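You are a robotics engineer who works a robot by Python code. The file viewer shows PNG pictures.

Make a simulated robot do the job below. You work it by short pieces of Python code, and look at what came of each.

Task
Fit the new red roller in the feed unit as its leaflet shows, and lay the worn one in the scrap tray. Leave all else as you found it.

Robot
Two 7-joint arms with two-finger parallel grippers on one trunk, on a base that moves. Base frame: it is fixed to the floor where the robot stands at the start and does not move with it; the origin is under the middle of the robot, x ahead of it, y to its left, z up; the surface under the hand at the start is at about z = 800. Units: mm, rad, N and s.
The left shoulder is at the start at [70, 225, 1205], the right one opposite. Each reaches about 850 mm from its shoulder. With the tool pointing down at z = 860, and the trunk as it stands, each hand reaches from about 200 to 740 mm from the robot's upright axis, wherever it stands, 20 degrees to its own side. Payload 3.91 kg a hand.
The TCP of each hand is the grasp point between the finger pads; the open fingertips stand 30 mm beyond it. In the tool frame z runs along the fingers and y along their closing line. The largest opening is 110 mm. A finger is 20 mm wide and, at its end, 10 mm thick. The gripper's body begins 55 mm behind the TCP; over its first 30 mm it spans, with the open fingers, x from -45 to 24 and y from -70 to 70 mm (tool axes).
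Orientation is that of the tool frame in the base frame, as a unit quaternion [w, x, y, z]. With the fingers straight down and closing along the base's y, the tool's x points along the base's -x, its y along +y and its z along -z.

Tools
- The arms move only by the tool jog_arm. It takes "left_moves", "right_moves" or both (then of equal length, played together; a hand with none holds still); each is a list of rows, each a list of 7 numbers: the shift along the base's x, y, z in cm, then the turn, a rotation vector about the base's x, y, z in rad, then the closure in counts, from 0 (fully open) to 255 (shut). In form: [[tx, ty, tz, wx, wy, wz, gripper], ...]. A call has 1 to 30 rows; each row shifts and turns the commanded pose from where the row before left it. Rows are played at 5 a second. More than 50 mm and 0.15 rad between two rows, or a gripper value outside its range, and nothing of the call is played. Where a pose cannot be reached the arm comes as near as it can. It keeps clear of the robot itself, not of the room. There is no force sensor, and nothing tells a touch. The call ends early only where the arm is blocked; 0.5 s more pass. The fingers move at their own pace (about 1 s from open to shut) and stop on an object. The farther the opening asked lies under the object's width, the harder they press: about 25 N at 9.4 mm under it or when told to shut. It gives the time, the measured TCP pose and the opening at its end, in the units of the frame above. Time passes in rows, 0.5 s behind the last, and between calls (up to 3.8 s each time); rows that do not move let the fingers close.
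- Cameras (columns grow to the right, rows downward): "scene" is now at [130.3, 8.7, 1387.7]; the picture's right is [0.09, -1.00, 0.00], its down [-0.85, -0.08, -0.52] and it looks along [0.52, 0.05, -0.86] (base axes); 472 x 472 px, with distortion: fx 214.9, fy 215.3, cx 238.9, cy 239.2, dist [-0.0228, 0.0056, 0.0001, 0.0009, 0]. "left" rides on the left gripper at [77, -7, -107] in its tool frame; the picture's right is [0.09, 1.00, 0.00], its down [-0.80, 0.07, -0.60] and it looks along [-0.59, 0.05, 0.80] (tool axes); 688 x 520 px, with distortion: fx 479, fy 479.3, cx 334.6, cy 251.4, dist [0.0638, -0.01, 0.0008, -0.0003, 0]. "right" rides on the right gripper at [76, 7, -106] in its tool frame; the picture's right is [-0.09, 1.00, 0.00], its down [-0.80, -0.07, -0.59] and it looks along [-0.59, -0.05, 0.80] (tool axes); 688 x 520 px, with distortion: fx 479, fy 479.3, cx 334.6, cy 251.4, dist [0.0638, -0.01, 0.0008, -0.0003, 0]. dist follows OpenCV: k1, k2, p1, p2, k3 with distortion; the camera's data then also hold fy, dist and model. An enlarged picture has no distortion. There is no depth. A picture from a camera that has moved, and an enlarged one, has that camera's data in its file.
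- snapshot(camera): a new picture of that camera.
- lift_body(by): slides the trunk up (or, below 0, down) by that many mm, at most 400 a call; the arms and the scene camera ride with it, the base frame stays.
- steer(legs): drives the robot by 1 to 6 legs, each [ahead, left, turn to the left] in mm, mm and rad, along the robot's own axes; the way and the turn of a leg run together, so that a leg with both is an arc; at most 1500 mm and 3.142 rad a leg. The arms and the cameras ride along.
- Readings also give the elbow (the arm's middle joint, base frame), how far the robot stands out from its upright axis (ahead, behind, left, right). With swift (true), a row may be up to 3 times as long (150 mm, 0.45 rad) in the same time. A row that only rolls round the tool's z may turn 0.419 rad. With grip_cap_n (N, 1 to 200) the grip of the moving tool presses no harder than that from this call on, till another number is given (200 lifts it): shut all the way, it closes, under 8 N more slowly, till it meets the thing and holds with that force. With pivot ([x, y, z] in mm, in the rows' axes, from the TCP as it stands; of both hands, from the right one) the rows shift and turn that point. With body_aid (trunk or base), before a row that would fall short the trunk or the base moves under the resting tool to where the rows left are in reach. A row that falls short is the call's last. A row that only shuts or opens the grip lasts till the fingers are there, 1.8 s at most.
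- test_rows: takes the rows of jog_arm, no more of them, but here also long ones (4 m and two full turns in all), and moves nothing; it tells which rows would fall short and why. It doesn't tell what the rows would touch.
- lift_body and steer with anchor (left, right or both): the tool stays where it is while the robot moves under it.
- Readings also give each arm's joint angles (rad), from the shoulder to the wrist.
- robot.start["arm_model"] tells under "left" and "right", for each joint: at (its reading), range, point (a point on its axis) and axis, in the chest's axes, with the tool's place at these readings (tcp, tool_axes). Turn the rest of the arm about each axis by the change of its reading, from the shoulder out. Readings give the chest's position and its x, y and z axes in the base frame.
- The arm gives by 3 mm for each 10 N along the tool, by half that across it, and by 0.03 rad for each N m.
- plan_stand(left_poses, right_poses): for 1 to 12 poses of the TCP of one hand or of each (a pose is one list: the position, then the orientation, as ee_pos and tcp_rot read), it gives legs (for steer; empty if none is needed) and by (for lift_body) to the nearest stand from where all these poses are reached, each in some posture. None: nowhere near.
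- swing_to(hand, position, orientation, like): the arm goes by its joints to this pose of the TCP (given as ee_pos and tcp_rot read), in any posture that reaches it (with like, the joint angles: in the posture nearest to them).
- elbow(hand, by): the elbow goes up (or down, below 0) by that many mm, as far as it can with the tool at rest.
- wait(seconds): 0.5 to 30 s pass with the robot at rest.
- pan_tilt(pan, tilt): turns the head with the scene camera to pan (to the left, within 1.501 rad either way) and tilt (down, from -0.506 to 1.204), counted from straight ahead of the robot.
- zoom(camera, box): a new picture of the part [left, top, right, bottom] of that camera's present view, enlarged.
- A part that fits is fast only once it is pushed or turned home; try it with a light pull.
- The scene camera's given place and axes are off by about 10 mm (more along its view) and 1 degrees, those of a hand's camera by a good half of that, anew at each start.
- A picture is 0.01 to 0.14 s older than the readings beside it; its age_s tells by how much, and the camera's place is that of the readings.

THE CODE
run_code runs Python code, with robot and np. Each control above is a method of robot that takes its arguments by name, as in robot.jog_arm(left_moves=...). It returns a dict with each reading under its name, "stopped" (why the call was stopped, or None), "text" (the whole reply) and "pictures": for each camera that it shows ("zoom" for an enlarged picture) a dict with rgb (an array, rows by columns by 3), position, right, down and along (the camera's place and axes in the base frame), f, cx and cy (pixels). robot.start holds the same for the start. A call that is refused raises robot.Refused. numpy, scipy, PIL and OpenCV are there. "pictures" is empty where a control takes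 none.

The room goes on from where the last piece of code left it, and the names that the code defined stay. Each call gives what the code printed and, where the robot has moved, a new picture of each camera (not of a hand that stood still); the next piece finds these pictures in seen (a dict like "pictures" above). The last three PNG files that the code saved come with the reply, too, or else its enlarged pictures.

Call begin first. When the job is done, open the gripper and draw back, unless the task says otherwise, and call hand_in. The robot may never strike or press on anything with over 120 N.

Request:
begin()

```text
The code runs in /workdir/runs/start0.
t: 0.0
left_ee_pos: [441.1, 428.3, 1129.0]
left_tcp_rot: [-0.001, 0.0, 1.0, -0.001]
left_grip_width: 110.1
left_joint angles: [-0.236, 2.354, 0.222, 1.693, -1.351, 0.737, 1.965]
left_elbow: [136.2, 433.9, 1410.4]
right_ee_pos: [305.6, -35.3, 1097.9]
right_tcp_rot: [-0.001, 0.0, 1.0, 0.0]
right_grip_width: 110.0
right_joint angles: [2.279, 0.428, -1.621, 2.229, -1.344, 0.653, -2.85]
right_elbow: [284.0, -331.7, 1384.3]
trunk travel left (down, up): [-700.0, 240.0]
robot x, y, heading: [4.3, 0.6, 0.002]
stands out: [490.0, 265.0, 512.0, 389.0]
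chest position: [4.2, 2.9, 1204.1]
chest axes: [[1.0, 0.0, -0.0033], [0.0, 1.0, -0.0014], [0.0033, 0.0014, 1.0]]
head pan, tilt: [0.089, 1.023]
at 0 s; pictures: scene, right, left
```

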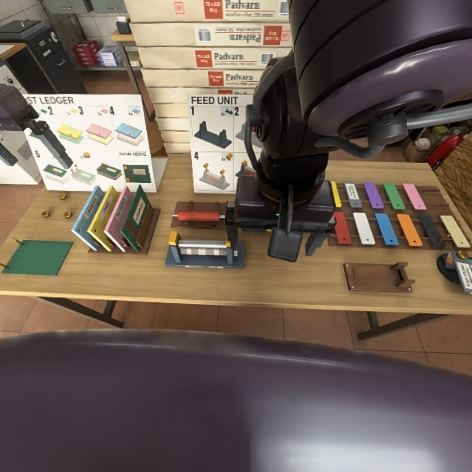

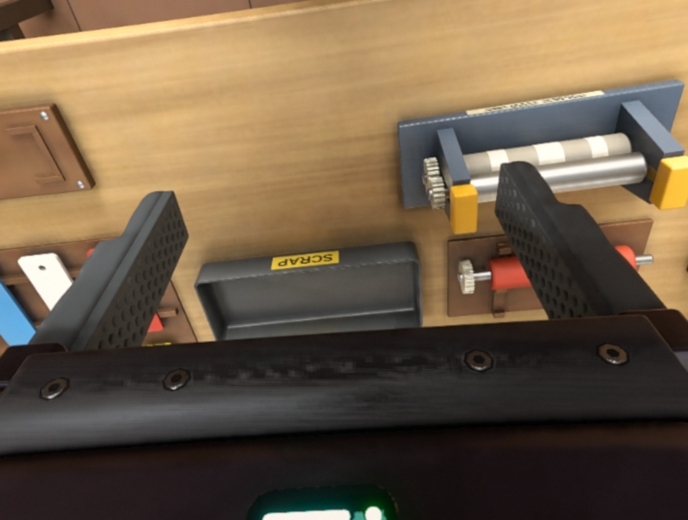

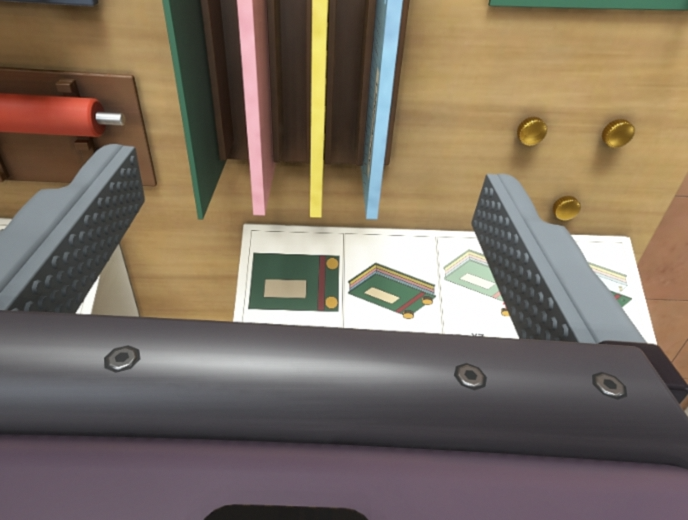

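```python
print(robot.start.keys())
print(robot.start['arm_model'])
r=robot.zoom(camera='scene', box=[150,180,270,300])
print(r['text'])
r=robot.zoom(camera='scene', box=[180,85,300,205])
r=robot.zoom(camera='right', box=[390,60,688,330])
```

```text
dict_keys(['stopped', 'text', 't', 'left_ee_pos', 'left_tcp_rot', 'left_grip_width', 'left_joint angles', 'left_elbow', 'right_ee_pos', 'right_tcp_rot', 'right_grip_width', 'right_joint angles', 'right_elbow', 'trunk travel left (down, up)', 'robot x, y, heading', 'stands out', 'chest position', 'chest axes', 'head pan, tilt', 'pictures', 'arm_model'])
{'left': {'at': [-0.23544, 2.35462, 0.22131, 1.69349, -1.35071, 0.73583, 1.96594], 'range': [[-1.15192, 2.96706], [-0.40143, 2.56563], [-2.56563, 2.56563], [0.03491, 2.51327], [-1.46608, 1.46608], [-2.00713, 2.00713], [-3.00197, 3.00197]], 'point': [[66.0, 153.4, 0.6], [66.0, 223.4, 0.7], [80.7, 287.0, 62.6], [134.5, 432.4, 205.7], [413.1, 377.6, 174.4], [432.8, 424.2, 119.0], [433.1, 424.3, 64.0]], 'axis': [[0.0, -1.0, -0.0014], [0.9732, 0.0003, -0.2301], [-0.1624, -0.7073, -0.688], [0.0547, 0.6898, -0.722], [-0.2817, -0.683, -0.6739], [-0.9229, 0.3851, -0.0044], [-0.0055, -0.0017, 1.0]], 'slides': [False, False, False, False, False, False, False], 'tcp': [433.8, 424.5, -71.0], 'tool_axes': [[-1.0, 0.0001, -0.0055], [0.0001, 1.0, 0.0017], [0.0055, 0.0017, -1.0]]}, 'right': {'at': [2.27853, 0.4283, -1.62106, 2.22931, -1.34303, 0.6524, -2.85065], 'range': [[-1.15192, 2.96706], [-0.40143, 2.56563], [-2.56563, 2.56563], [0.03491, 2.51327], [-1.46608, 1.46608], [-2.00713, 2.00713], [-3.00197, 3.00197]], 'point': [[66.0, -156.6, 0.2], [66.0, -226.6, 0.1], [128.1, -264.1, 53.5], [279.7, -333.3, 182.7], [252.9, -51.5, 144.2], [296.9, -38.3, 84.9], [297.2, -38.1, 29.9]], 'axis': [[0.0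, -1.0, -0.0014], [0.6527, 0.001, -0.7576], [0.6892, -0.4161, 0.5932], [-0.636, 0.0447, 0.7704], [0.7575, 0.2268, 0.6122], [-0.2871, 0.9579, 0.0005], [0.006, 0.0023, -1.0]], 'slides': [False, False, False, False, False, False, False], 'tcp': [298.0, -37.8, -105.1], 'tool_axes': [[-1.0, -0.0003, -0.006], [-0.0003, 1.0, 0.0023], [0.006, 0.0023, -1.0]]}}
3.91 times; it has an f, cx and cy of its own
at 0 s; pictures: 002_zoom.png, 003_zoom.png, 004_zoom.png
```

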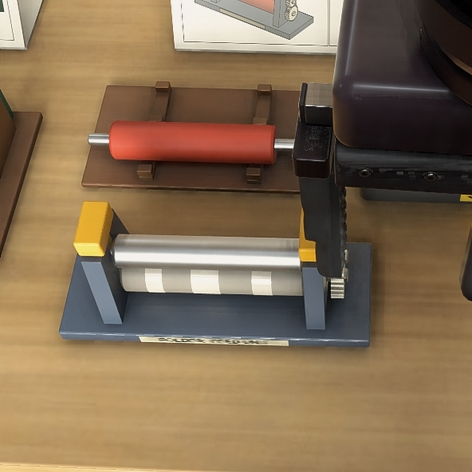

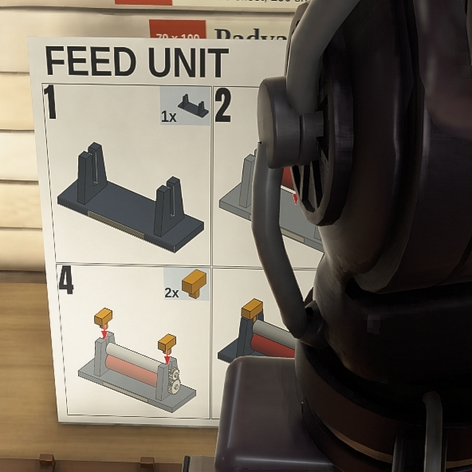

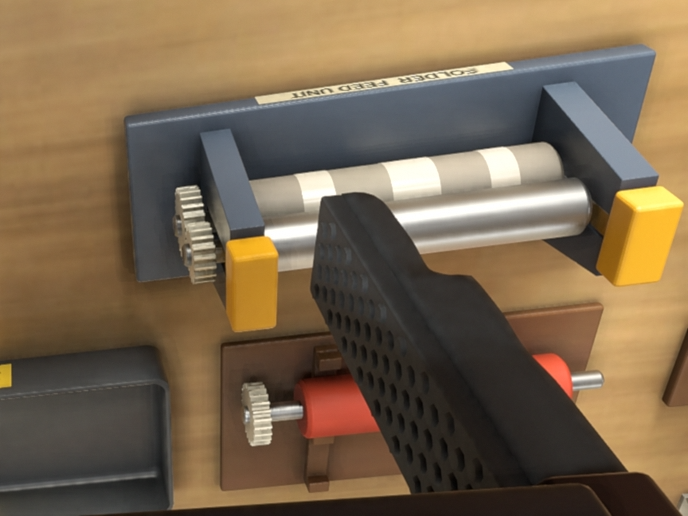

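```python
rows=[[0,-4,0,0,0,0,0]]*6
print(robot.test_rows(right_moves=rows)['text'])
r=robot.jog_arm(right_moves=rows)
print(r['text'])
r=robot.zoom(camera='scene', box=[180,80,300,200])
r=robot.zoom(camera='scene', box=[230,80,350,200])
r=robot.zoom(camera='scene', box=[150,150,330,330])
```

```text
right hand would fall short: row 3, 4, 5, 6 (row 3: joint 1, 7 at its end (1 is at the shoulder); short by 12.0 mm and 0.0 rad; another posture of the arm reaches the last pose; with body_aid the robot looks for a place from which the rows are in reach)
t: 2.2
left_ee_pos: [441.6, 428.1, 1128.9]
left_tcp_rot: [-0.001, 0.0, 1.0, -0.001]
left_grip_width: 110.1
left_joint angles: [-0.241, 2.356, 0.222, 1.688, -1.349, 0.738, 1.963]
left_elbow: [142.3, 434.1, 1410.2]
right_ee_pos: [302.6, -144.2, 1097.8]
right_tcp_rot: [-0.001, 0.0, 1.0, -0.001]
right_grip_width: 110.0
right_joint angles: [2.965, 0.623, -2.33, 2.466, -0.874, 0.819, -3.005]
right_elbow: [127.2, -390.4, 1448.9]
right hand out of reach, approached as far as the arm can: row 3 (row 3: joint 1, 7 at its end (1 is at the shoulder); short by 10.0 mm and 0.0 rad)
right joints allow a turn about the tool's z of: [6.109, 0.0]
trunk travel left (down, up): [-700.0, 240.0]
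robot x, y, heading: [4.3, 0.6, 0.002]
stands out: [491.0, 265.0, 511.0, 465.0]
chest position: [3.9, 0.9, 1205.3]
chest axes: [[1.0, 0.0, -0.0029], [0.0, 1.0, -0.0008], [0.0029, 0.0008, 1.0]]
head pan, tilt: [0.089, 1.023]
at 2 s; pictures: scene, right, 007_zoom.png, 008_zoom.png, 009_zoom.png
```

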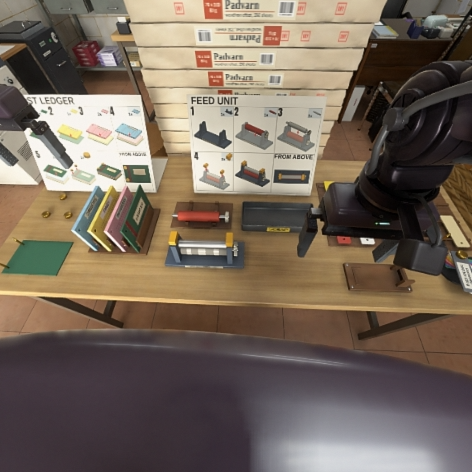

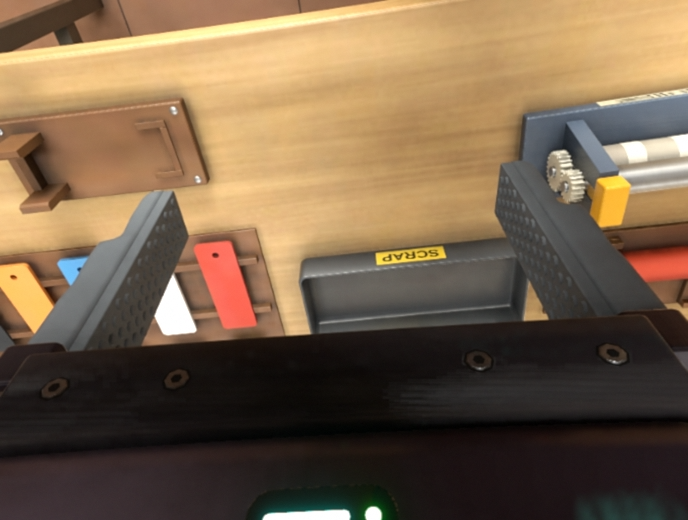

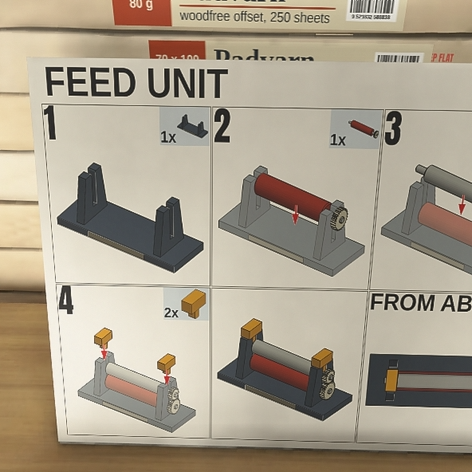

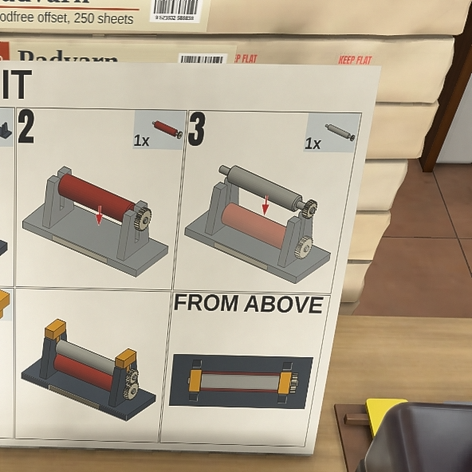

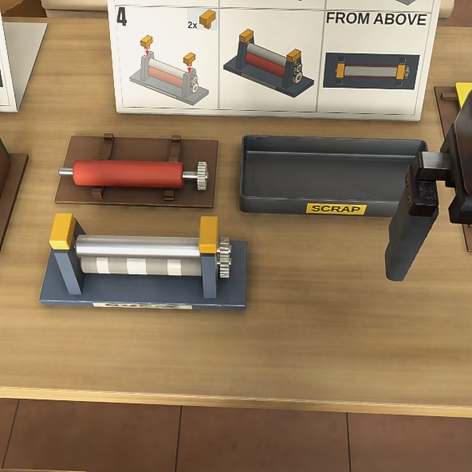

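```python
from PIL import Image
def zs(cam, boxes, name, cols=2):
    ims=[robot.zoom(camera=cam, box=b)['pictures']['zoom']['rgb'] for b in boxes]
    h=max(i.shape[0] for i in ims); w=max(i.shape[1] for i in ims)
    rows=(len(ims)+cols-1)//cols
    o=np.zeros((h*rows,w*cols,3),np.uint8)
    for k,i in enumerate(ims):
        o[(k//cols)*h:(k//cols)*h+i.shape[0],(k%cols)*w:(k%cols)*w+i.shape[1]]=i
    Image.fromarray(o).save(name)
zs('scene',[[188,103,238,153],[230,103,280,153],[274,103,324,153],[188,148,238,198],[230,148,280,198],[270,148,320,198]],'leaf.png',3)
zs('scene',[[160,215,210,265],[205,220,255,270],[165,190,215,240],[200,190,250,240]],'unit.png',2)
```

```text
at 2 s; pictures: leaf.png, unit.png
```

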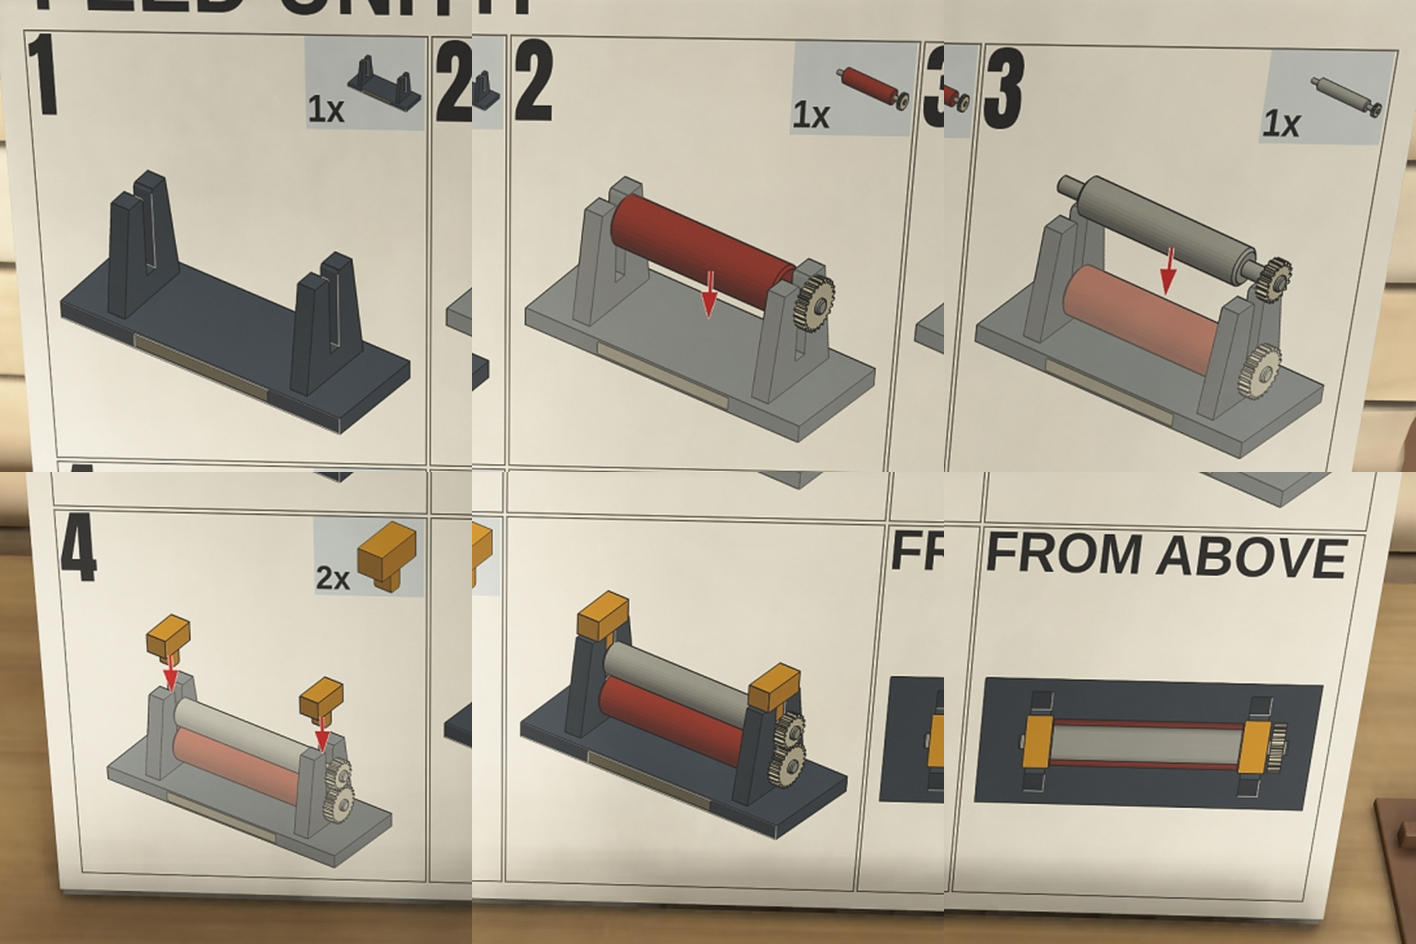

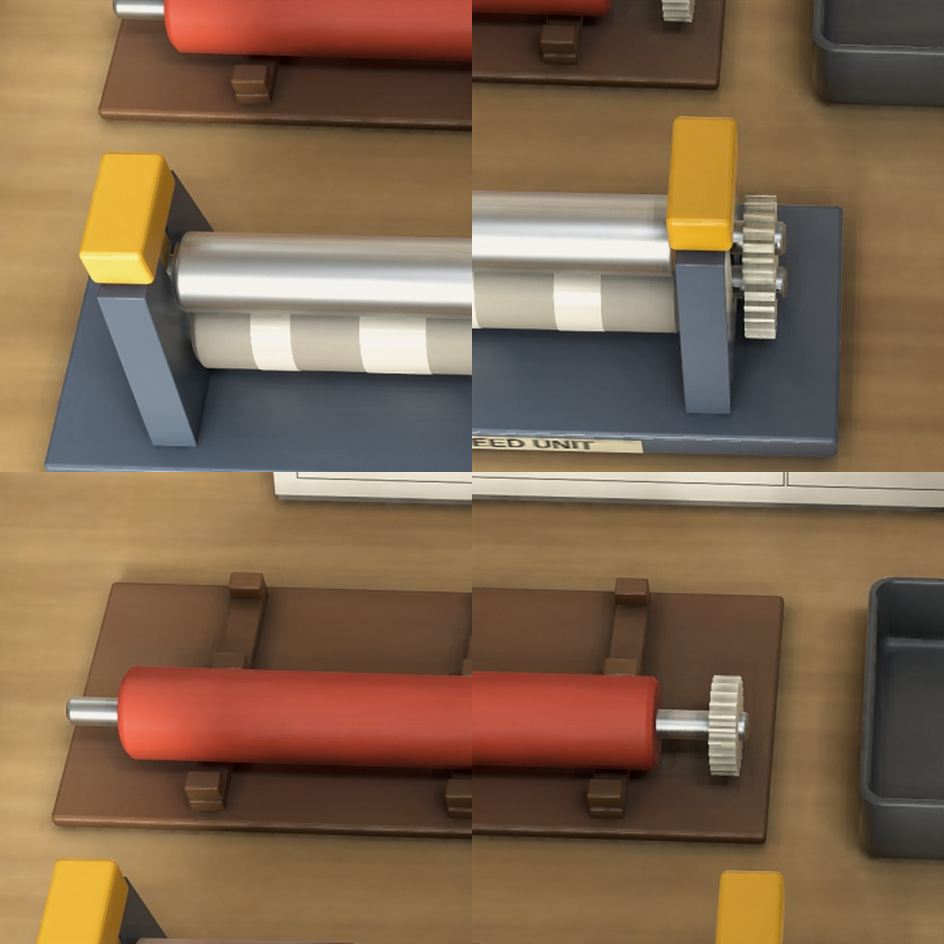

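```python
import cv2, pickle
from scipy.spatial.transform import Rotation as Rot
from scipy.optimize import least_squares
np.set_printoptions(precision=3, suppress=True, linewidth=160)
def camR(p): return np.array([p['right'],p['down'],p['along']],float)  # rows
def Kd(p):
    K=np.array([[p['f'],0,p['cx']],[0,p.get('fy',p['f']),p['cy']],[0,0,1]],float)
    d=np.array(p['dist'],float) if p.get('dist') is not None else np.zeros(5)
    return K,d
def ray(p,u,v):
    K,d=Kd(p)
    n=cv2.undistortPoints(np.array([[[u,v]]],float),K,d)[0,0]
    r=camR(p).T@np.array([n[0],n[1],1.]); return np.array(p['position'],float), r/np.linalg.norm(r)
def onz(p,u,v,z):
    o,r=ray(p,u,v); return o+r*(z-o[2])/r[2]
def proj(p,P):
    K,d=Kd(p); P=np.atleast_2d(np.array(P,float))
    c=(P-np.array(p['position']))@camR(p).T
    return cv2.projectPoints(c,np.zeros(3),np.zeros(3),K,d)[0][:,0]
def tri(obs):
    A=np.zeros((3,3));b=np.zeros(3);rs=[]
    for p,u,v in obs:
        o,r=ray(p,u,v);M=np.eye(3)-np.outer(r,r);A+=M;b+=M@o;rs.append((o,M))
    X=np.linalg.solve(A,b); return X,[round(float(np.linalg.norm(M@(X-o))),2) for o,M in rs]
s=seen['scene']; print({k:v for k,v in s.items() if k!='rgb'})
print({k:v for k,v in seen['right'].items() if k!='rgb'})
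for n,(u,v) in dict(baseFL=(165,266),baseFR=(244,268),cradleFL=(170,227),cradleFR=(232,229),cradleBL=(177,202),trayFL=(242,231),trayFR=(313,232),leafL=(194,192),leafR=(311,195),edge=(240,305)).items():
    print(n,onz(s,u,v,800))
r0=robot.start['pictures']['right']; s0=robot.start['pictures']['scene']
print('keeperR',tri([(s,229.5,237),(r0,464,212),(seen['right'],612,205)]))
print('keeperL',tri([(s,173,236.5),(r0,676,185)]))
print('baseFR',tri([(s,244,266.3),(r0,399,123),(seen['right'],524,114)]))
```

```text
{'position': array([ 129.8,    7.9, 1388.2]), 'right': array([ 0.089, -0.996,  0.001]), 'down': array([-0.852, -0.076, -0.518]), 'along': array([ 0.516,  0.046, -0.855]), 'f': 214.9, 'cx': 238.9, 'cy': 239.2, 'fy': 215.3, 'dist': array([-0.023,  0.006,  0.   ,  0.001,  0.   ]), 'model': 'radial', 'age_s': 0.053}
{'position': array([ 223.2, -136.7, 1203.3]), 'right': array([ 0.088,  0.996, -0.002]), 'down': array([ 0.802, -0.07 ,  0.593]), 'along': array([ 0.591, -0.054, -0.805]), 'f': 479.0, 'cx': 334.6, 'cy': 251.4, 'fy': 479.3, 'dist': array([ 0.064, -0.01 ,  0.001, -0.   ,  0.   ]), 'model': 'radial', 'age_s': 0.024}
baseFL [372.126 250.823 800.   ]
baseFR [387.042  15.438 800.   ]
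cradleFL [511.513 271.698 800.   ]
cradleFR [521.881  65.474 800.   ]
cradleBL [620.084 274.37  800.   ]
trayFL [516.975  32.009 800.   ]
trayFR [ 533.929 -199.796  800.   ]
leafL [673.04  223.042 800.   ]
leafR [ 696.944 -207.12   800.   ]
edge [278.203  17.925 800.   ]
keeperR (array([441.14 ,  60.791, 873.965]), [3.6, 2.7, 2.33])
keeperL (array([446.335, 232.05 , 848.956]), [0.69, 0.69])
baseFR (array([396.462,  15.958, 785.746]), [2.19, 0.26, 2.38])
at 2 s; pictures: none, as the robot has not moved
```

```python
def q2R(q): return Rot.from_quat([q[1],q[2],q[3],q[0]])
def R2q(R):
    x,y,z,w=R.as_quat(); return [float(w),float(x),float(y),float(z)]
R0=q2R([0,0,1,0])
def Rz(a): return Rot.from_rotvec([0,0,np.radians(a)])
def Rx(a): return Rot.from_rotvec([np.radians(a),0,0])
def Ry(a): return Rot.from_rotvec([0,np.radians(a),0])
last=robot.wait(seconds=0.5)
G={'left':0,'right':0}
def pose(h): return np.array(last[h+'_ee_pos'],float), q2R(last[h+'_tcp_rot'])
def mkrows(p0,r0,p1,r1,g,step=30,astep=0.12):
    d=np.array(p1,float)-p0; w=(r1*r0.inv()).as_rotvec()
    n=int(max(1,np.ceil(np.linalg.norm(d)/step),np.ceil(np.linalg.norm(w)/astep)))
    return [[*map(float,d/n/10),*map(float,w/n),g] for _ in range(n)]
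def test(h,wps):
    p,r=pose(h); rows=[]
    for P,R in wps:
        d=np.array(P,float)-p; w=(R*r.inv()).as_rotvec()
        rows.append([*map(float,d/10),*map(float,w),0]); p=np.array(P,float); r=R
    return robot.test_rows(**{h+'_moves':rows})['text']
for a in (0,90,-90):
    R=Rz(a)*R0
    print(a,test('left',[([430,150,1050],R),([430,150,850],R),([430,230,900],R),([430,60,900],R),([430,150,1000],R),([590,170,1000],R),([590,170,830],R),([590,170,1000],R),([575,-85,1000],R),([575,-85,830],R)]))
```

```text
0 left hand would fall short: row 2, 4, 5, 6, 7, 8, 9, 10 (row 2: joint 1, 2 at its end (1 is at the shoulder); short by 50.0 mm and 0.0 rad; no clear posture reaches the last pose from here; it does with the base 100.0 mm ahead and 0.0 to the left; it does with the tool turned by [-0.262, 0.0, 0.0] rad about the base axes; with body_aid the robot looks for a place from which the rows are in reach)
90 left hand would fall short: row 1, 2, 3, 4, 5, 6, 7, 8, 9, 10 (row 1: joint 5, 7 at its end (1 is at the shoulder); short by 166.0 mm and 0.89 rad; no clear posture reaches the last pose from here; it does with the base 71.0 mm ahead and -71.0 to the left; it does with the tool turned by [0.0, -0.262, 0.0] rad about the base axes; with body_aid the robot looks for a place from which the rows are in reach)
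-90 left hand would fall short: row 2, 4, 5, 6, 7, 8, 9, 10 (row 2: joint 1, 2 at its end (1 is at the shoulder); short by 45.0 mm and 0.0 rad; no clear posture reaches the last pose from here; it does with the base 100.0 mm ahead and 0.0 to the left; it does with the tool turned by [0.0, -0.262, 0.0] rad about the base axes; with body_aid the robot looks for a place from which the rows are in reach)
at 3 s; pictures: scene
```

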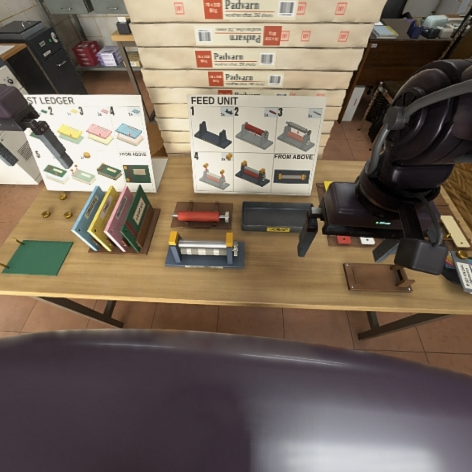

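```python
AM=robot.start['arm_model']
def fk(h,q,chest=None,full=False):
    m=AM[h]; R=np.eye(3); t=np.zeros(3); pts=[]
    for i in range(7):
        a=np.array(m['axis'][i]);a=a/np.linalg.norm(a);p=np.array(m['point'][i])
        pts.append(R@p+t)
        Ri=Rot.from_rotvec(a*(q[i]-m['at'][i])).as_matrix()
        t=R@(p-Ri@p)+t; R=R@Ri
    P=R@np.array(m['tcp'])+t; T=R@np.array(m['tool_axes']).T
    c=np.array(last['chest position']) if chest is None else np.array(chest); A=np.array(last['chest axes']).T
    if full: return A@P+c, A@T, [A@x+c for x in pts]
    return A@P+c, A@T
for h in('left','right'):
    print(fk(h,last[h+'_joint angles'],full=True), last[h+'_ee_pos'])
def ik(h,P,R,q0,chest=None,wm=0.02):
    rg=np.array(AM[h]['range']); mid=rg.mean(1); hw=(rg[:,1]-rg[:,0])/2
    Rm=R.as_matrix()
    def f(q):
        p,T=fk(h,q,chest)
        return np.r_[(p-P)/100,Rot.from_matrix(T@Rm.T).as_rotvec()*2,wm*((q-mid)/hw)**3]
    s=least_squares(f,np.clip(q0,rg[:,0]+1e-3,rg[:,1]-1e-3),bounds=(rg[:,0],rg[:,1]),max_nfev=60)
    e=np.linalg.norm(s.fun[:6]); 
    return s.x,e,np.min(np.minimum(s.x-rg[:,0],rg[:,1]-s.x))
rng=np.random.default_rng(0)
for h in('left','right'):
  for a in (0,90,-90,180):
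    sols=[]
    rg=np.array(AM[h]['range'])
    for k in range(8):
        q,e,m=ik(h,np.array([430,145,860]),Rz(a)*R0,rng.uniform(rg[:,0],rg[:,1]))
        if e<0.01 and not any(np.abs(q-s).max()<0.2 for s in sols): sols.append(q); print(h,a,q,round(m,2),fk(h,q,full=True)[2][3])
```

```text
(array([ 438.455,  425.716, 1132.215]), array([[-1.   ,  0.001,  0.002],
       [ 0.001,  1.   , -0.001],
       [-0.002, -0.001, -1.   ]]), [array([  69.802,  154.301, 1205.577]), array([  69.802,  224.301, 1205.614]), array([  85.039,  287.869, 1267.417]), array([ 140.08 ,  433.179, 1410.137]), array([ 418.723,  379.264, 1377.697]), array([ 438.168,  425.879, 1322.219]), array([ 438.261,  425.845, 1267.218])]) [441.5, 428.2, 1129.0]
(array([ 298.455, -145.394, 1100.03 ]), array([[-1.   ,  0.001,  0.   ],
       [ 0.001,  1.   ,  0.001],
       [-0.   ,  0.001, -1.   ]]), [array([  69.801, -155.7  , 1205.456]), array([  69.802, -225.7  , 1205.42 ]), array([  82.624, -278.453, 1277.301]), array([ 127.468, -389.614, 1450.784]), array([ 244.072, -152.967, 1341.178]), array([ 298.453, -145.627, 1290.034]), array([ 298.443, -145.502, 1235.033])]) [302.9, -144.3, 1098.3]
left 0 [ 1.69   0.637 -1.997  1.876 -1.203 -0.012  2.786] 0.22 [ 320.898  388.174 1227.696]
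left -90 [ 1.757  0.61  -2.084  1.886 -1.139  0.024  1.242] 0.33 [ 322.995  381.876 1243.748]
left 180 [ 1.759  0.61  -2.086  1.887 -1.138  0.025 -0.329] 0.33 [ 323.012  381.771 1244.073]
right 0 [ 0.446 -0.337 -0.858  1.336  0.417 -1.901  0.502] 0.06 [ 201.622 -112.126  960.231]
right 0 [ 1.542 -0.287 -1.841  1.104 -1.324  0.093  2.977] 0.03 [ 351.793 -122.262 1192.142]
right 90 [ 1.652 -0.316 -1.988  1.156 -1.191  0.245  1.503] 0.08 [ 348.944 -114.994 1220.229]
right 90 [ 0.444 -0.337 -0.856  1.337  0.41  -1.9   -1.063] 0.06 [ 201.292 -112.063  960.083]
right -90 [ 0.474 -0.332 -0.904  1.316  0.567 -1.912  1.965] 0.07 [ 208.086 -113.001  963.408]
right -90 [ 1.663 -0.32  -2.002  1.161 -1.177  0.26  -1.628] 0.08 [ 348.44  -114.129 1222.974]
right 180 [ 1.656 -0.318 -1.993  1.158 -1.186  0.251 -0.063] 0.08 [ 348.753 -114.667 1221.329]
at 3 s; pictures: none, as the robot has not moved
```

```python
qL=np.array([1.757,0.61,-2.084,1.886,-1.139,0.024,1.242])
for dz in (0,60,120,-60):
  print('dz',dz)
  for P in ([430,145,850],[430,145,1050],[430,230,900],[430,60,900],[590,170,830],[590,170,980],[575,-85,840],[575,-85,980],[340,100,820]):
    q,e,m=ik('left',np.array(P),Rz(-90)*R0,qL,chest=[4,1,1205+dz]); print(P,q,round(e,3),round(m,2))
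```

```text
dz 0
[430, 145, 850] [ 1.723  0.61  -2.075  1.871 -1.137  0.001  1.229] 0.0 0.33
[430, 145, 1050] [ 2.365  0.584 -2.166  2.003 -1.2    0.538  1.323] 0.0 0.27
[430, 230, 900] [ 1.898  0.879 -2.124  1.968 -1.218  0.079  1.046] 0.0 0.25
[430, 60, 900] [ 1.89   0.336 -2.088  1.841 -1.1    0.186  1.47 ] 0.0 0.37
[590, 170, 830] [ 1.584  0.337 -2.049  1.064 -1.155  0.235  0.774] 0.0 0.31
[590, 170, 980] [ 2.     0.329 -2.246  1.256 -1.189  0.545  0.894] 0.0 0.28
[575, -85, 840] [ 1.608 -0.401 -2.427  0.65  -0.951  0.675  1.268] 0.05 0.0
[575, -85, 980] [ 1.94  -0.384 -2.38   0.791 -1.051  0.892  1.276] 0.001 0.02
[340, 100, 820] [ 1.62   0.516 -2.078  2.073 -1.121 -0.186  1.503] 0.0 0.35
dz 60
[430, 145, 850] [ 1.503  0.603 -1.998  1.75  -1.12  -0.134  1.128] 0.0 0.35
[430, 145, 1050] [ 2.189  0.602 -2.152  2.01  -1.175  0.367  1.333] 0.0 0.29
[430, 230, 900] [ 1.658  0.877 -2.031  1.879 -1.179 -0.062  0.977] 0.0 0.29
[430, 60, 900] [ 1.696  0.332 -2.066  1.749 -1.104  0.04   1.396] 0.0 0.36
[590, 170, 830] [ 1.401  0.291 -1.938  0.888 -1.143  0.127  0.655] 0.0 0.32
[590, 170, 980] [ 1.841  0.349 -2.173  1.215 -1.175  0.412  0.871] 0.0 0.29
[575, -85, 840] [ 1.469 -0.401 -2.477  0.583 -0.855  0.607  1.282] 0.13 0.0
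[575, -85, 980] [ 1.779 -0.394 -2.36   0.708 -1.073  0.768  1.226] 0.001 0.01
[340, 100, 820] [ 1.377  0.529 -2.008  1.925 -1.116 -0.337  1.356] 0.0 0.35
dz 120
[430, 145, 850] [ 1.275  0.585 -1.884  1.595 -1.096 -0.256  0.987] 0.0 0.37
[430, 145, 1050] [ 1.998  0.609 -2.132  1.976 -1.156  0.203  1.311] 0.0 0.31
[430, 230, 900] [ 1.414  0.856 -1.914  1.756 -1.133 -0.182  0.878] 0.0 0.33
[430, 60, 900] [ 1.489  0.33  -2.012  1.62  -1.107 -0.099  1.284] 0.0 0.36
[590, 170, 830] [ 1.218  0.186 -1.8    0.603 -1.12   0.035  0.465] 0.0 0.35
[590, 170, 980] [ 1.672  0.347 -2.094  1.127 -1.161  0.291  0.816] 0.0 0.3
[575, -85, 840] [ 0.897 -0.401 -0.413  0.278 -0.262 -1.21  -0.763] 0.038 0.0
[575, -85, 980] [ 1.655 -0.401 -2.418  0.672 -0.973  0.704  1.269] 0.031 0.0
[340, 100, 820] [ 1.111  0.541 -1.868  1.748 -1.095 -0.477  1.151] 0.0 0.37
dz -60
[430, 145, 850] [ 1.931  0.61  -2.121  1.956 -1.151  0.15   1.296] 0.0 0.32
[430, 145, 1050] [ 2.529  0.545 -2.19   1.956 -1.231  0.712  1.278] 0.0 0.23
[430, 230, 900] [ 2.125  0.864 -2.195  2.021 -1.253  0.236  1.083] 0.0 0.21
[430, 60, 900] [ 2.071  0.342 -2.091  1.895 -1.103  0.341  1.51 ] 0.0 0.36
[590, 170, 830] [ 1.758  0.351 -2.135  1.177 -1.168  0.35   0.847] 0.0 0.3
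[590, 170, 980] [ 2.147  0.286 -2.322  1.255 -1.204  0.695  0.887] 0.0 0.24
[575, -85, 840] [ 1.737 -0.401 -2.384  0.691 -1.041  0.753  1.24 ] 0.003 0.0
[575, -85, 980] [ 2.096 -0.395 -2.448  0.839 -0.969  1.058  1.35 ] 0.001 0.01
[340, 100, 820] [ 1.846  0.515 -2.094  2.187 -1.121 -0.017  1.605] 0.0 0.33
at 3 s; pictures: none, as the robot has not moved
```

```python
last=robot.lift_body(by=120)
last=robot.steer(legs=[[0,-130,0]])
print(last['text'])
P=np.array([400,200,1200.]); R=Rz(-90)*R0
q,e,m=ik('left',P,R,qL); print(q,e,m)
try:
    last=robot.swing_to(hand='left',position=list(P),orientation=R2q(R),like=[float(x) for x in q])
    print(last['text'])
except robot.Refused as ex: print('refused',ex)
```

```text
t: 6.6
left_ee_pos: [441.9, 294.3, 1251.0]
left_tcp_rot: [-0.001, 0.0, 1.0, 0.0]
left_grip_width: 110.1
left_joint angles: [-0.239, 2.354, 0.222, 1.691, -1.351, 0.737, 1.963]
left_elbow: [142.6, 302.8, 1529.7]
right_ee_pos: [301.0, -278.0, 1219.0]
right_tcp_rot: [-0.001, 0.0, 1.0, 0.0]
right_grip_width: 110.0
right_joint angles: [2.965, 0.627, -2.332, 2.466, -0.878, 0.817, -3.009]
right_elbow: [127.1, -519.3, 1569.1]
trunk travel left (down, up): [-821.0, 119.0]
robot x, y, heading: [1.2, -133.0, -0.002]
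stands out: [490.0, 265.0, 509.0, 468.0]
chest position: [4.1, -132.3, 1324.7]
chest axes: [[1.0, -0.0003, -0.0028], [0.0003, 1.0, 0.0004], [0.0028, -0.0004, 1.0]]
head pan, tilt: [0.089, 1.023]
[ 2.764  1.032 -2.551  2.035 -1.466  0.511  0.749] 0.0005187324223947066 2.220446049250313e-16
t: 13.5
left_ee_pos: [400.3, 199.0, 1201.2]
left_tcp_rot: [0.0, 0.707, 0.708, -0.002]
left_grip_width: 110.1
left_joint angles: [2.775, 1.038, -2.548, 2.053, -1.468, 0.515, 0.763]
left_elbow: [145.3, 347.0, 1472.6]
right_ee_pos: [302.2, -275.7, 1219.9]
right_tcp_rot: [-0.001, 0.0, 1.0, -0.001]
right_grip_width: 110.0
right_joint angles: [2.962, 0.627, -2.33, 2.466, -0.88, 0.815, -3.009]
right_elbow: [129.2, -519.1, 1569.7]
trunk travel left (down, up): [-821.0, 119.0]
robot x, y, heading: [1.2, -132.7, -0.002]
stands out: [470.0, 265.0, 559.0, 466.0]
chest position: [3.9, -130.1, 1326.5]
chest axes: [[1.0, 0.0, -0.0026], [0.0, 1.0, -0.0006], [0.0026, 0.0006, 1.0]]
head pan, tilt: [0.089, 1.023]
at 14 s; pictures: scene, right, left
```

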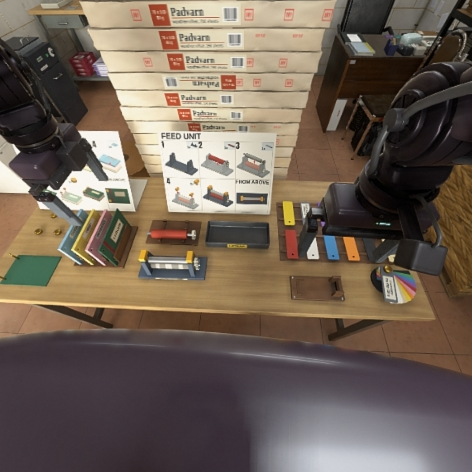

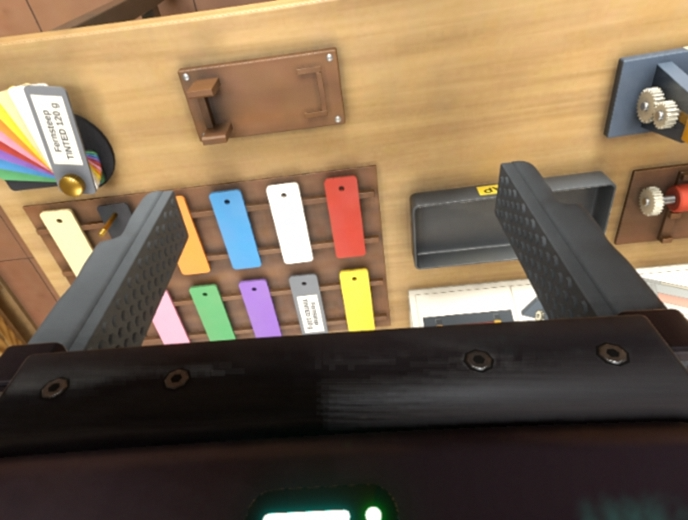

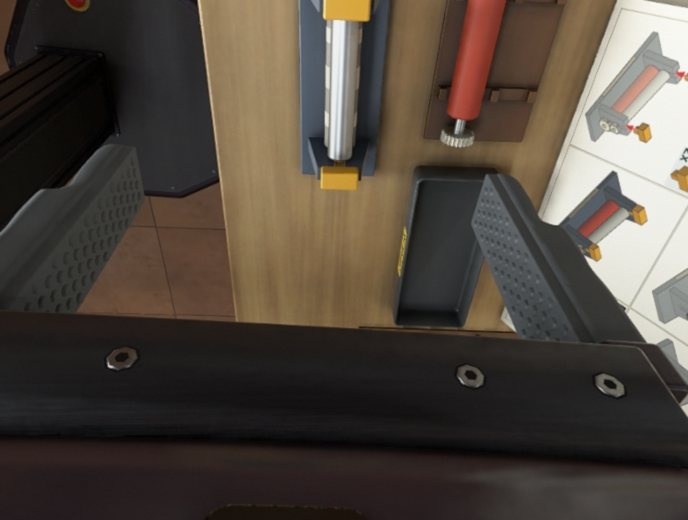

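```python
def jog(h,rows,**kw):
    global last
    for i in range(0,len(rows),30):
        last=robot.jog_arm(**{h+'_moves':rows[i:i+30]},**kw)
        t=last['text']
        if last['stopped'] or 'out of reach' in t or 'blocked' in t:
            print('!!',last['stopped'],[l for l in t.split('\n') if ':' not in l or 'reach' in l or 'block' in l or 'stop' in l]); return False
    return True
def go(h,P,R=None,step=30,astep=0.12,fix=0,g=None,**kw):
    p,r=pose(h)
    if R is None: R=r
    if g is not None: G[h]=g
    ok=jog(h,mkrows(p,r,P,R,G[h],step,astep),**kw)
    return ok
def st(h='left'):
    p,r=pose(h); print(h,p,'rv',np.degrees((r*R0.inv()).as_rotvec()),'w',last[h+'_grip_width'],'q',last[h+'_joint angles'])
views={}
def snap(name,h='left',save=True):
    r=robot.snapshot(camera=h); p=r['pictures'][h]
    p=dict(p)
    if h!='scene': p['tcp']=pose(h)
    views[name]=p
    if save: Image.fromarray(p['rgb']).save(name+'.png')
    return p
RA=Rz(-90)*R0
go('left',[410,150,1150],RA); st()
last=robot.lift_body(by=-100); st()
go('left',[430,130,1030],RA); st(); snap('v1')
r=robot.snapshot(camera='left'); print(r.keys(), r['text'])
```

```text
left [ 410.4  152.1 1148.2] rv [  0.255  -0.255 -90.   ] w 110.1 q [2.545, 0.969, -2.438, 2.112, -1.312, 0.415, 0.969]
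left [ 409.5  151.2 1049.7] rv [  0.255  -0.255 -90.   ] w 110.1 q [2.543, 0.972, -2.435, 2.11, -1.316, 0.415, 0.967]
left [ 428.2  131.2 1029.1] rv [ -0.127   0.127 -89.838] w 110.1 q [2.428, 0.878, -2.398, 2.056, -1.234, 0.394, 1.026]
dict_keys(['stopped', 'text', 'taken', 'pictures']) taken
at 18 s; pictures: scene, right, left, v1.png
```

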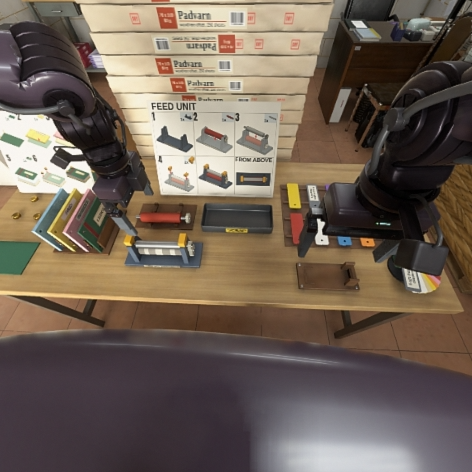

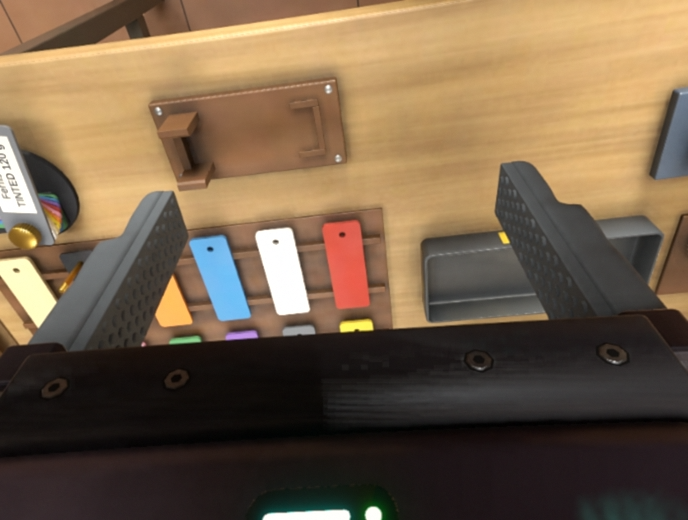

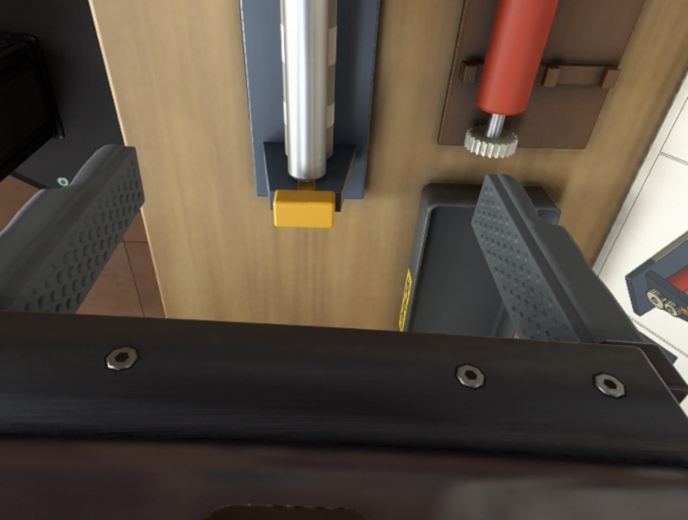

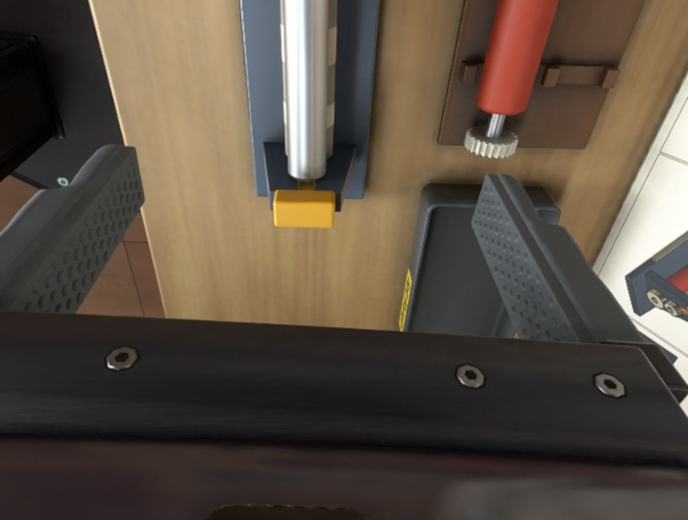

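```python
go('left',[450,240,1040],RA); st(); snap('v2',save=False)
go('left',[400,200,1030],Rz(-45)*R0); st(); snap('v3',save=False)
go('left',[400,145,1030],Rz(-10)*R0); st(); snap('v4',save=False)
go('left',[450,190,1040],Rz(-140)*R0); st(); snap('v5',save=False)
go('left',[500,130,1060],Rz(-190)*R0); st(); snap('v6',save=False)
go('left',[450,70,1040],Rz(-260)*R0); st(); snap('v7',save=False)
def sheet(names,fn,cols=2):
    ims=[views[n]['rgb'] for n in names]
    h=max(i.shape[0] for i in ims); w=max(i.shape[1] for i in ims)
    rows=(len(ims)+cols-1)//cols
    o=np.zeros((h*rows,w*cols,3),np.uint8)
    for k,i in enumerate(ims):
        o[(k//cols)*h:(k//cols)*h+i.shape[0],(k%cols)*w:(k%cols)*w+i.shape[1]]=i
    Image.fromarray(o).save(fn)
sheet(['v2','v3','v4','v5','v6','v7'],'sheet.png')
```

```text
left [ 450.4  238.5 1039.5] rv [  0.     -0.254 -89.838] w 110.1 q [2.525, 1.016, -2.56, 1.838, -1.335, 0.398, 0.634]
left [ 400.4  200.8 1030. ] rv [  0.235   0.353 -44.922] w 110.1 q [2.538, 1.136, -2.468, 2.086, -1.415, 0.314, 1.587]
left [ 401.6  144.  1030.5] rv [ -0.344  -0.229 -10.441] w 110.1 q [2.431, 1.025, -2.34, 2.14, -1.346, 0.346, 2.379]
left [ 446.9  191.2 1039.7] rv [   0.149   -0.149 -140.122] w 110.1 q [2.463, 0.969, -2.459, 1.923, -1.314, 0.394, -0.082]
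left [ 499.   128.3 1059.5] rv [ -0.     -0.    170.016] w 110.1 q [2.367, 0.698, -2.375, 1.749, -1.237, 0.529, -0.846]
left [ 450.9   70.7 1039.7] rv [ -0.     -0.    100.227] w 110.1 q [2.34, 0.696, -2.283, 1.974, -1.194, 0.452, -1.808]
at 33 s; pictures: scene, left, sheet.png
```

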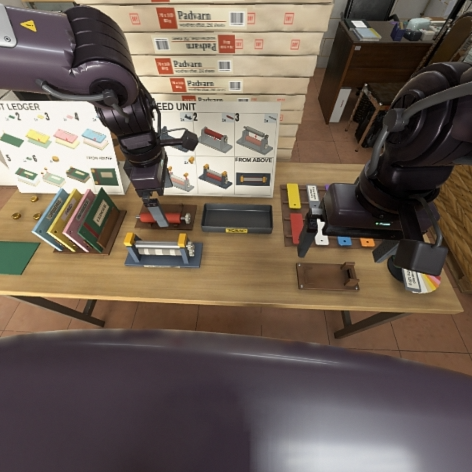

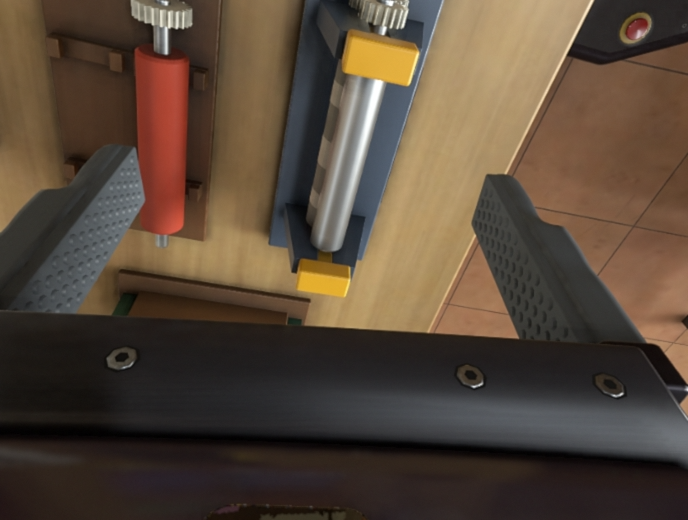

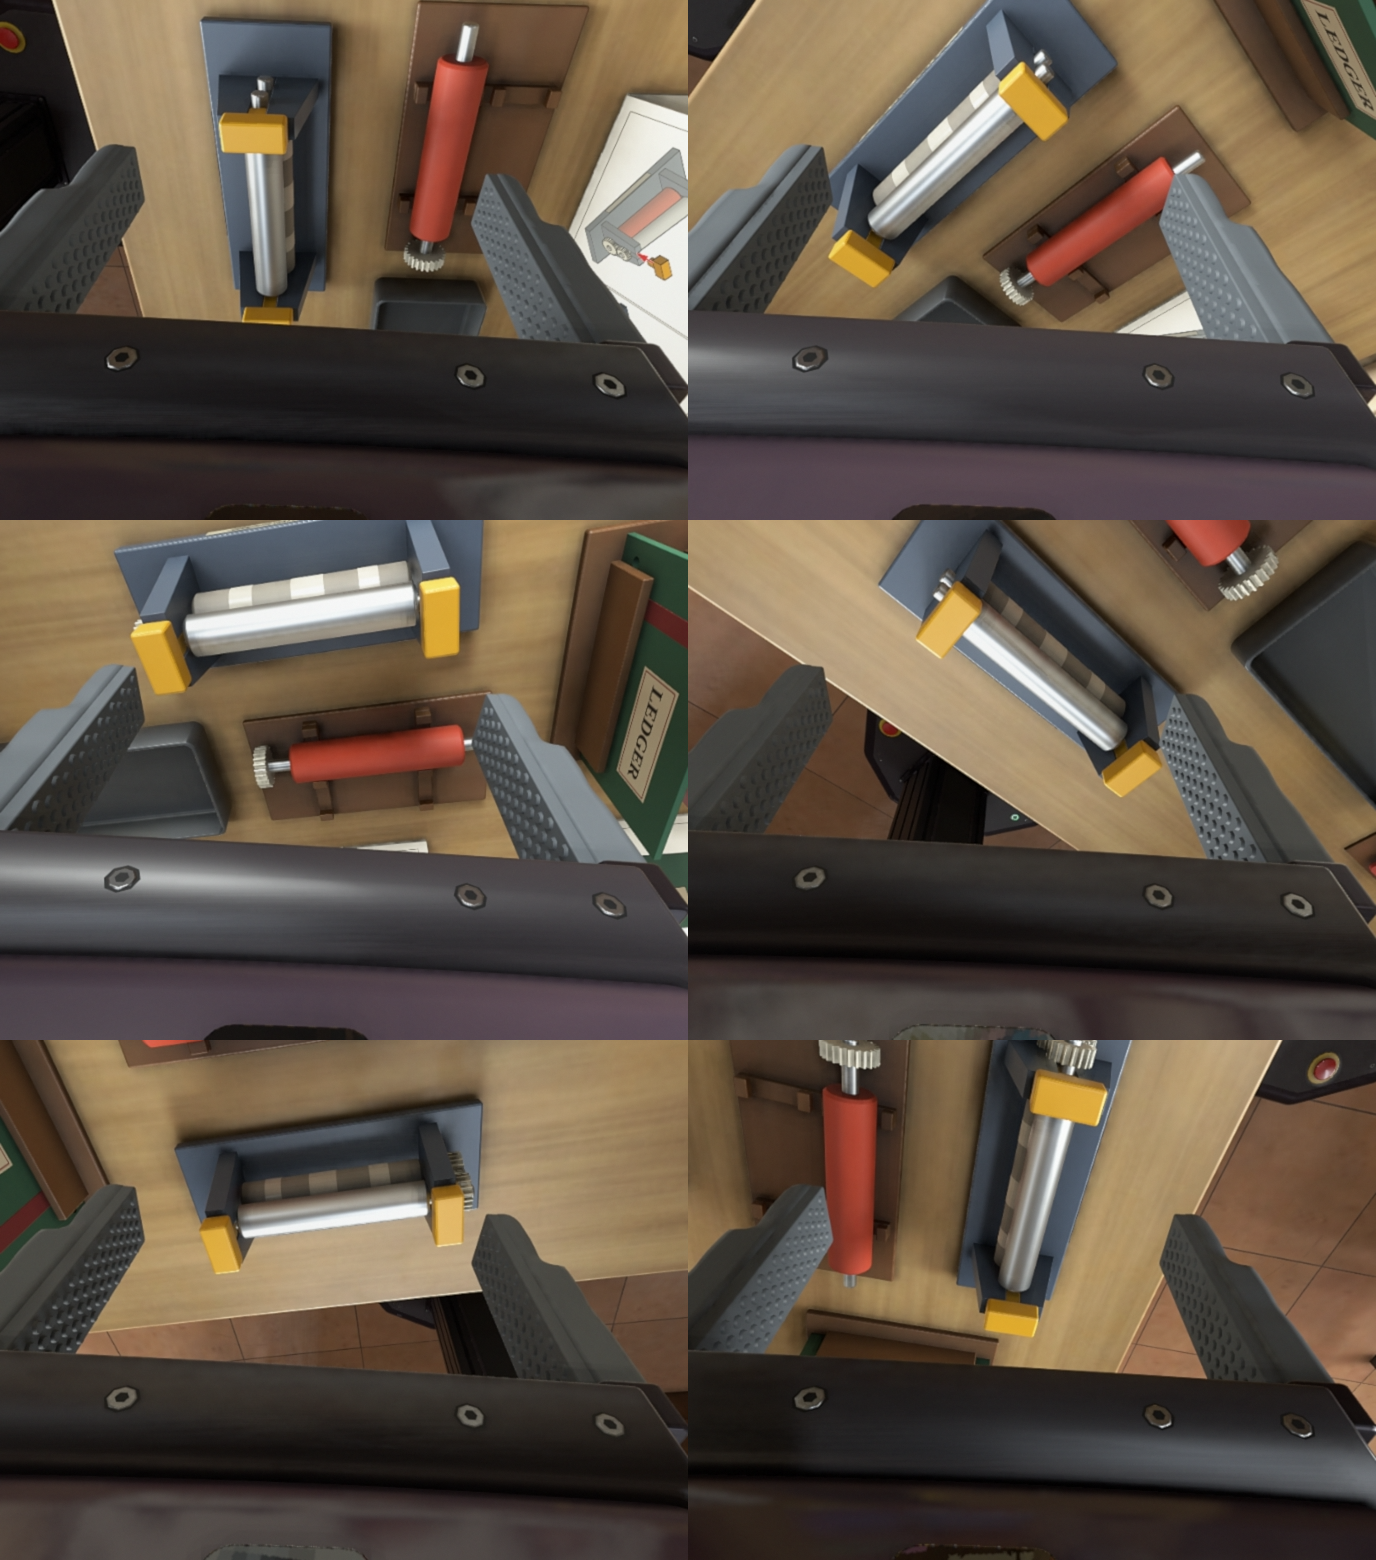

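```python
def yellow(rgb):
    hsv=cv2.cvtColor(rgb,cv2.COLOR_RGB2HSV).astype(int)
    return ((hsv[...,0]>=14)&(hsv[...,0]<=28)&(hsv[...,1]>170)&(hsv[...,2]>130)).astype(np.uint8)
def red(rgb):
    hsv=cv2.cvtColor(rgb,cv2.COLOR_RGB2HSV).astype(int)
    return (((hsv[...,0]<=6)|(hsv[...,0]>=175))&(hsv[...,1]>150)&(hsv[...,2]>110)).astype(np.uint8)
names=['v1','v2','v3','v4','v5','v6','v7']
tiles=[]
for n in names:
    im=views[n]['rgb'].copy()
    for f,c in((yellow,(0,0,255)),(red,(0,255,0))):
        m=cv2.morphologyEx(f(views[n]['rgb']),cv2.MORPH_OPEN,np.ones((3,3),np.uint8))
        cs,_=cv2.findContours(m,cv2.RETR_EXTERNAL,cv2.CHAIN_APPROX_NONE)
        cv2.drawContours(im,[x for x in cs if cv2.contourArea(x)>300],-1,c,1)
    tiles.append(im[:340])
tiles.append(tiles[0]*0)
Image.fromarray(np.vstack([np.hstack(tiles[i:i+2]) for i in range(0,8,2)])).save('seg.png')
for n in names:
    p=views[n]; P,R=p['tcp']
    print(n,R.inv().apply(p['position']-P),R.inv().apply(p['along']),R.inv().apply(p['right']))
```

```text
v1 [  75.823   -8.09  -107.677] [-0.592  0.055  0.804] [ 0.087  0.996 -0.004]
v2 [  78.62    -7.076 -106.544] [-0.592  0.047  0.804] [0.085 0.996 0.005]
v3 [  78.566   -8.085 -109.058] [-0.593  0.052  0.803] [ 0.086  0.996 -0.001]
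v4 [  77.415   -5.502 -107.723] [-0.59   0.05   0.806] [0.088 0.996 0.002]
v5 [  76.305   -6.842 -105.427] [-0.594  0.053  0.803] [ 0.087  0.996 -0.002]
v6 [  77.731   -5.459 -107.2  ] [-0.592  0.055  0.804] [ 0.089  0.996 -0.002]
v7 [  75.885   -5.514 -109.   ] [-0.593  0.051  0.804] [0.087 0.996 0.   ]
at 33 s; pictures: seg.png
```

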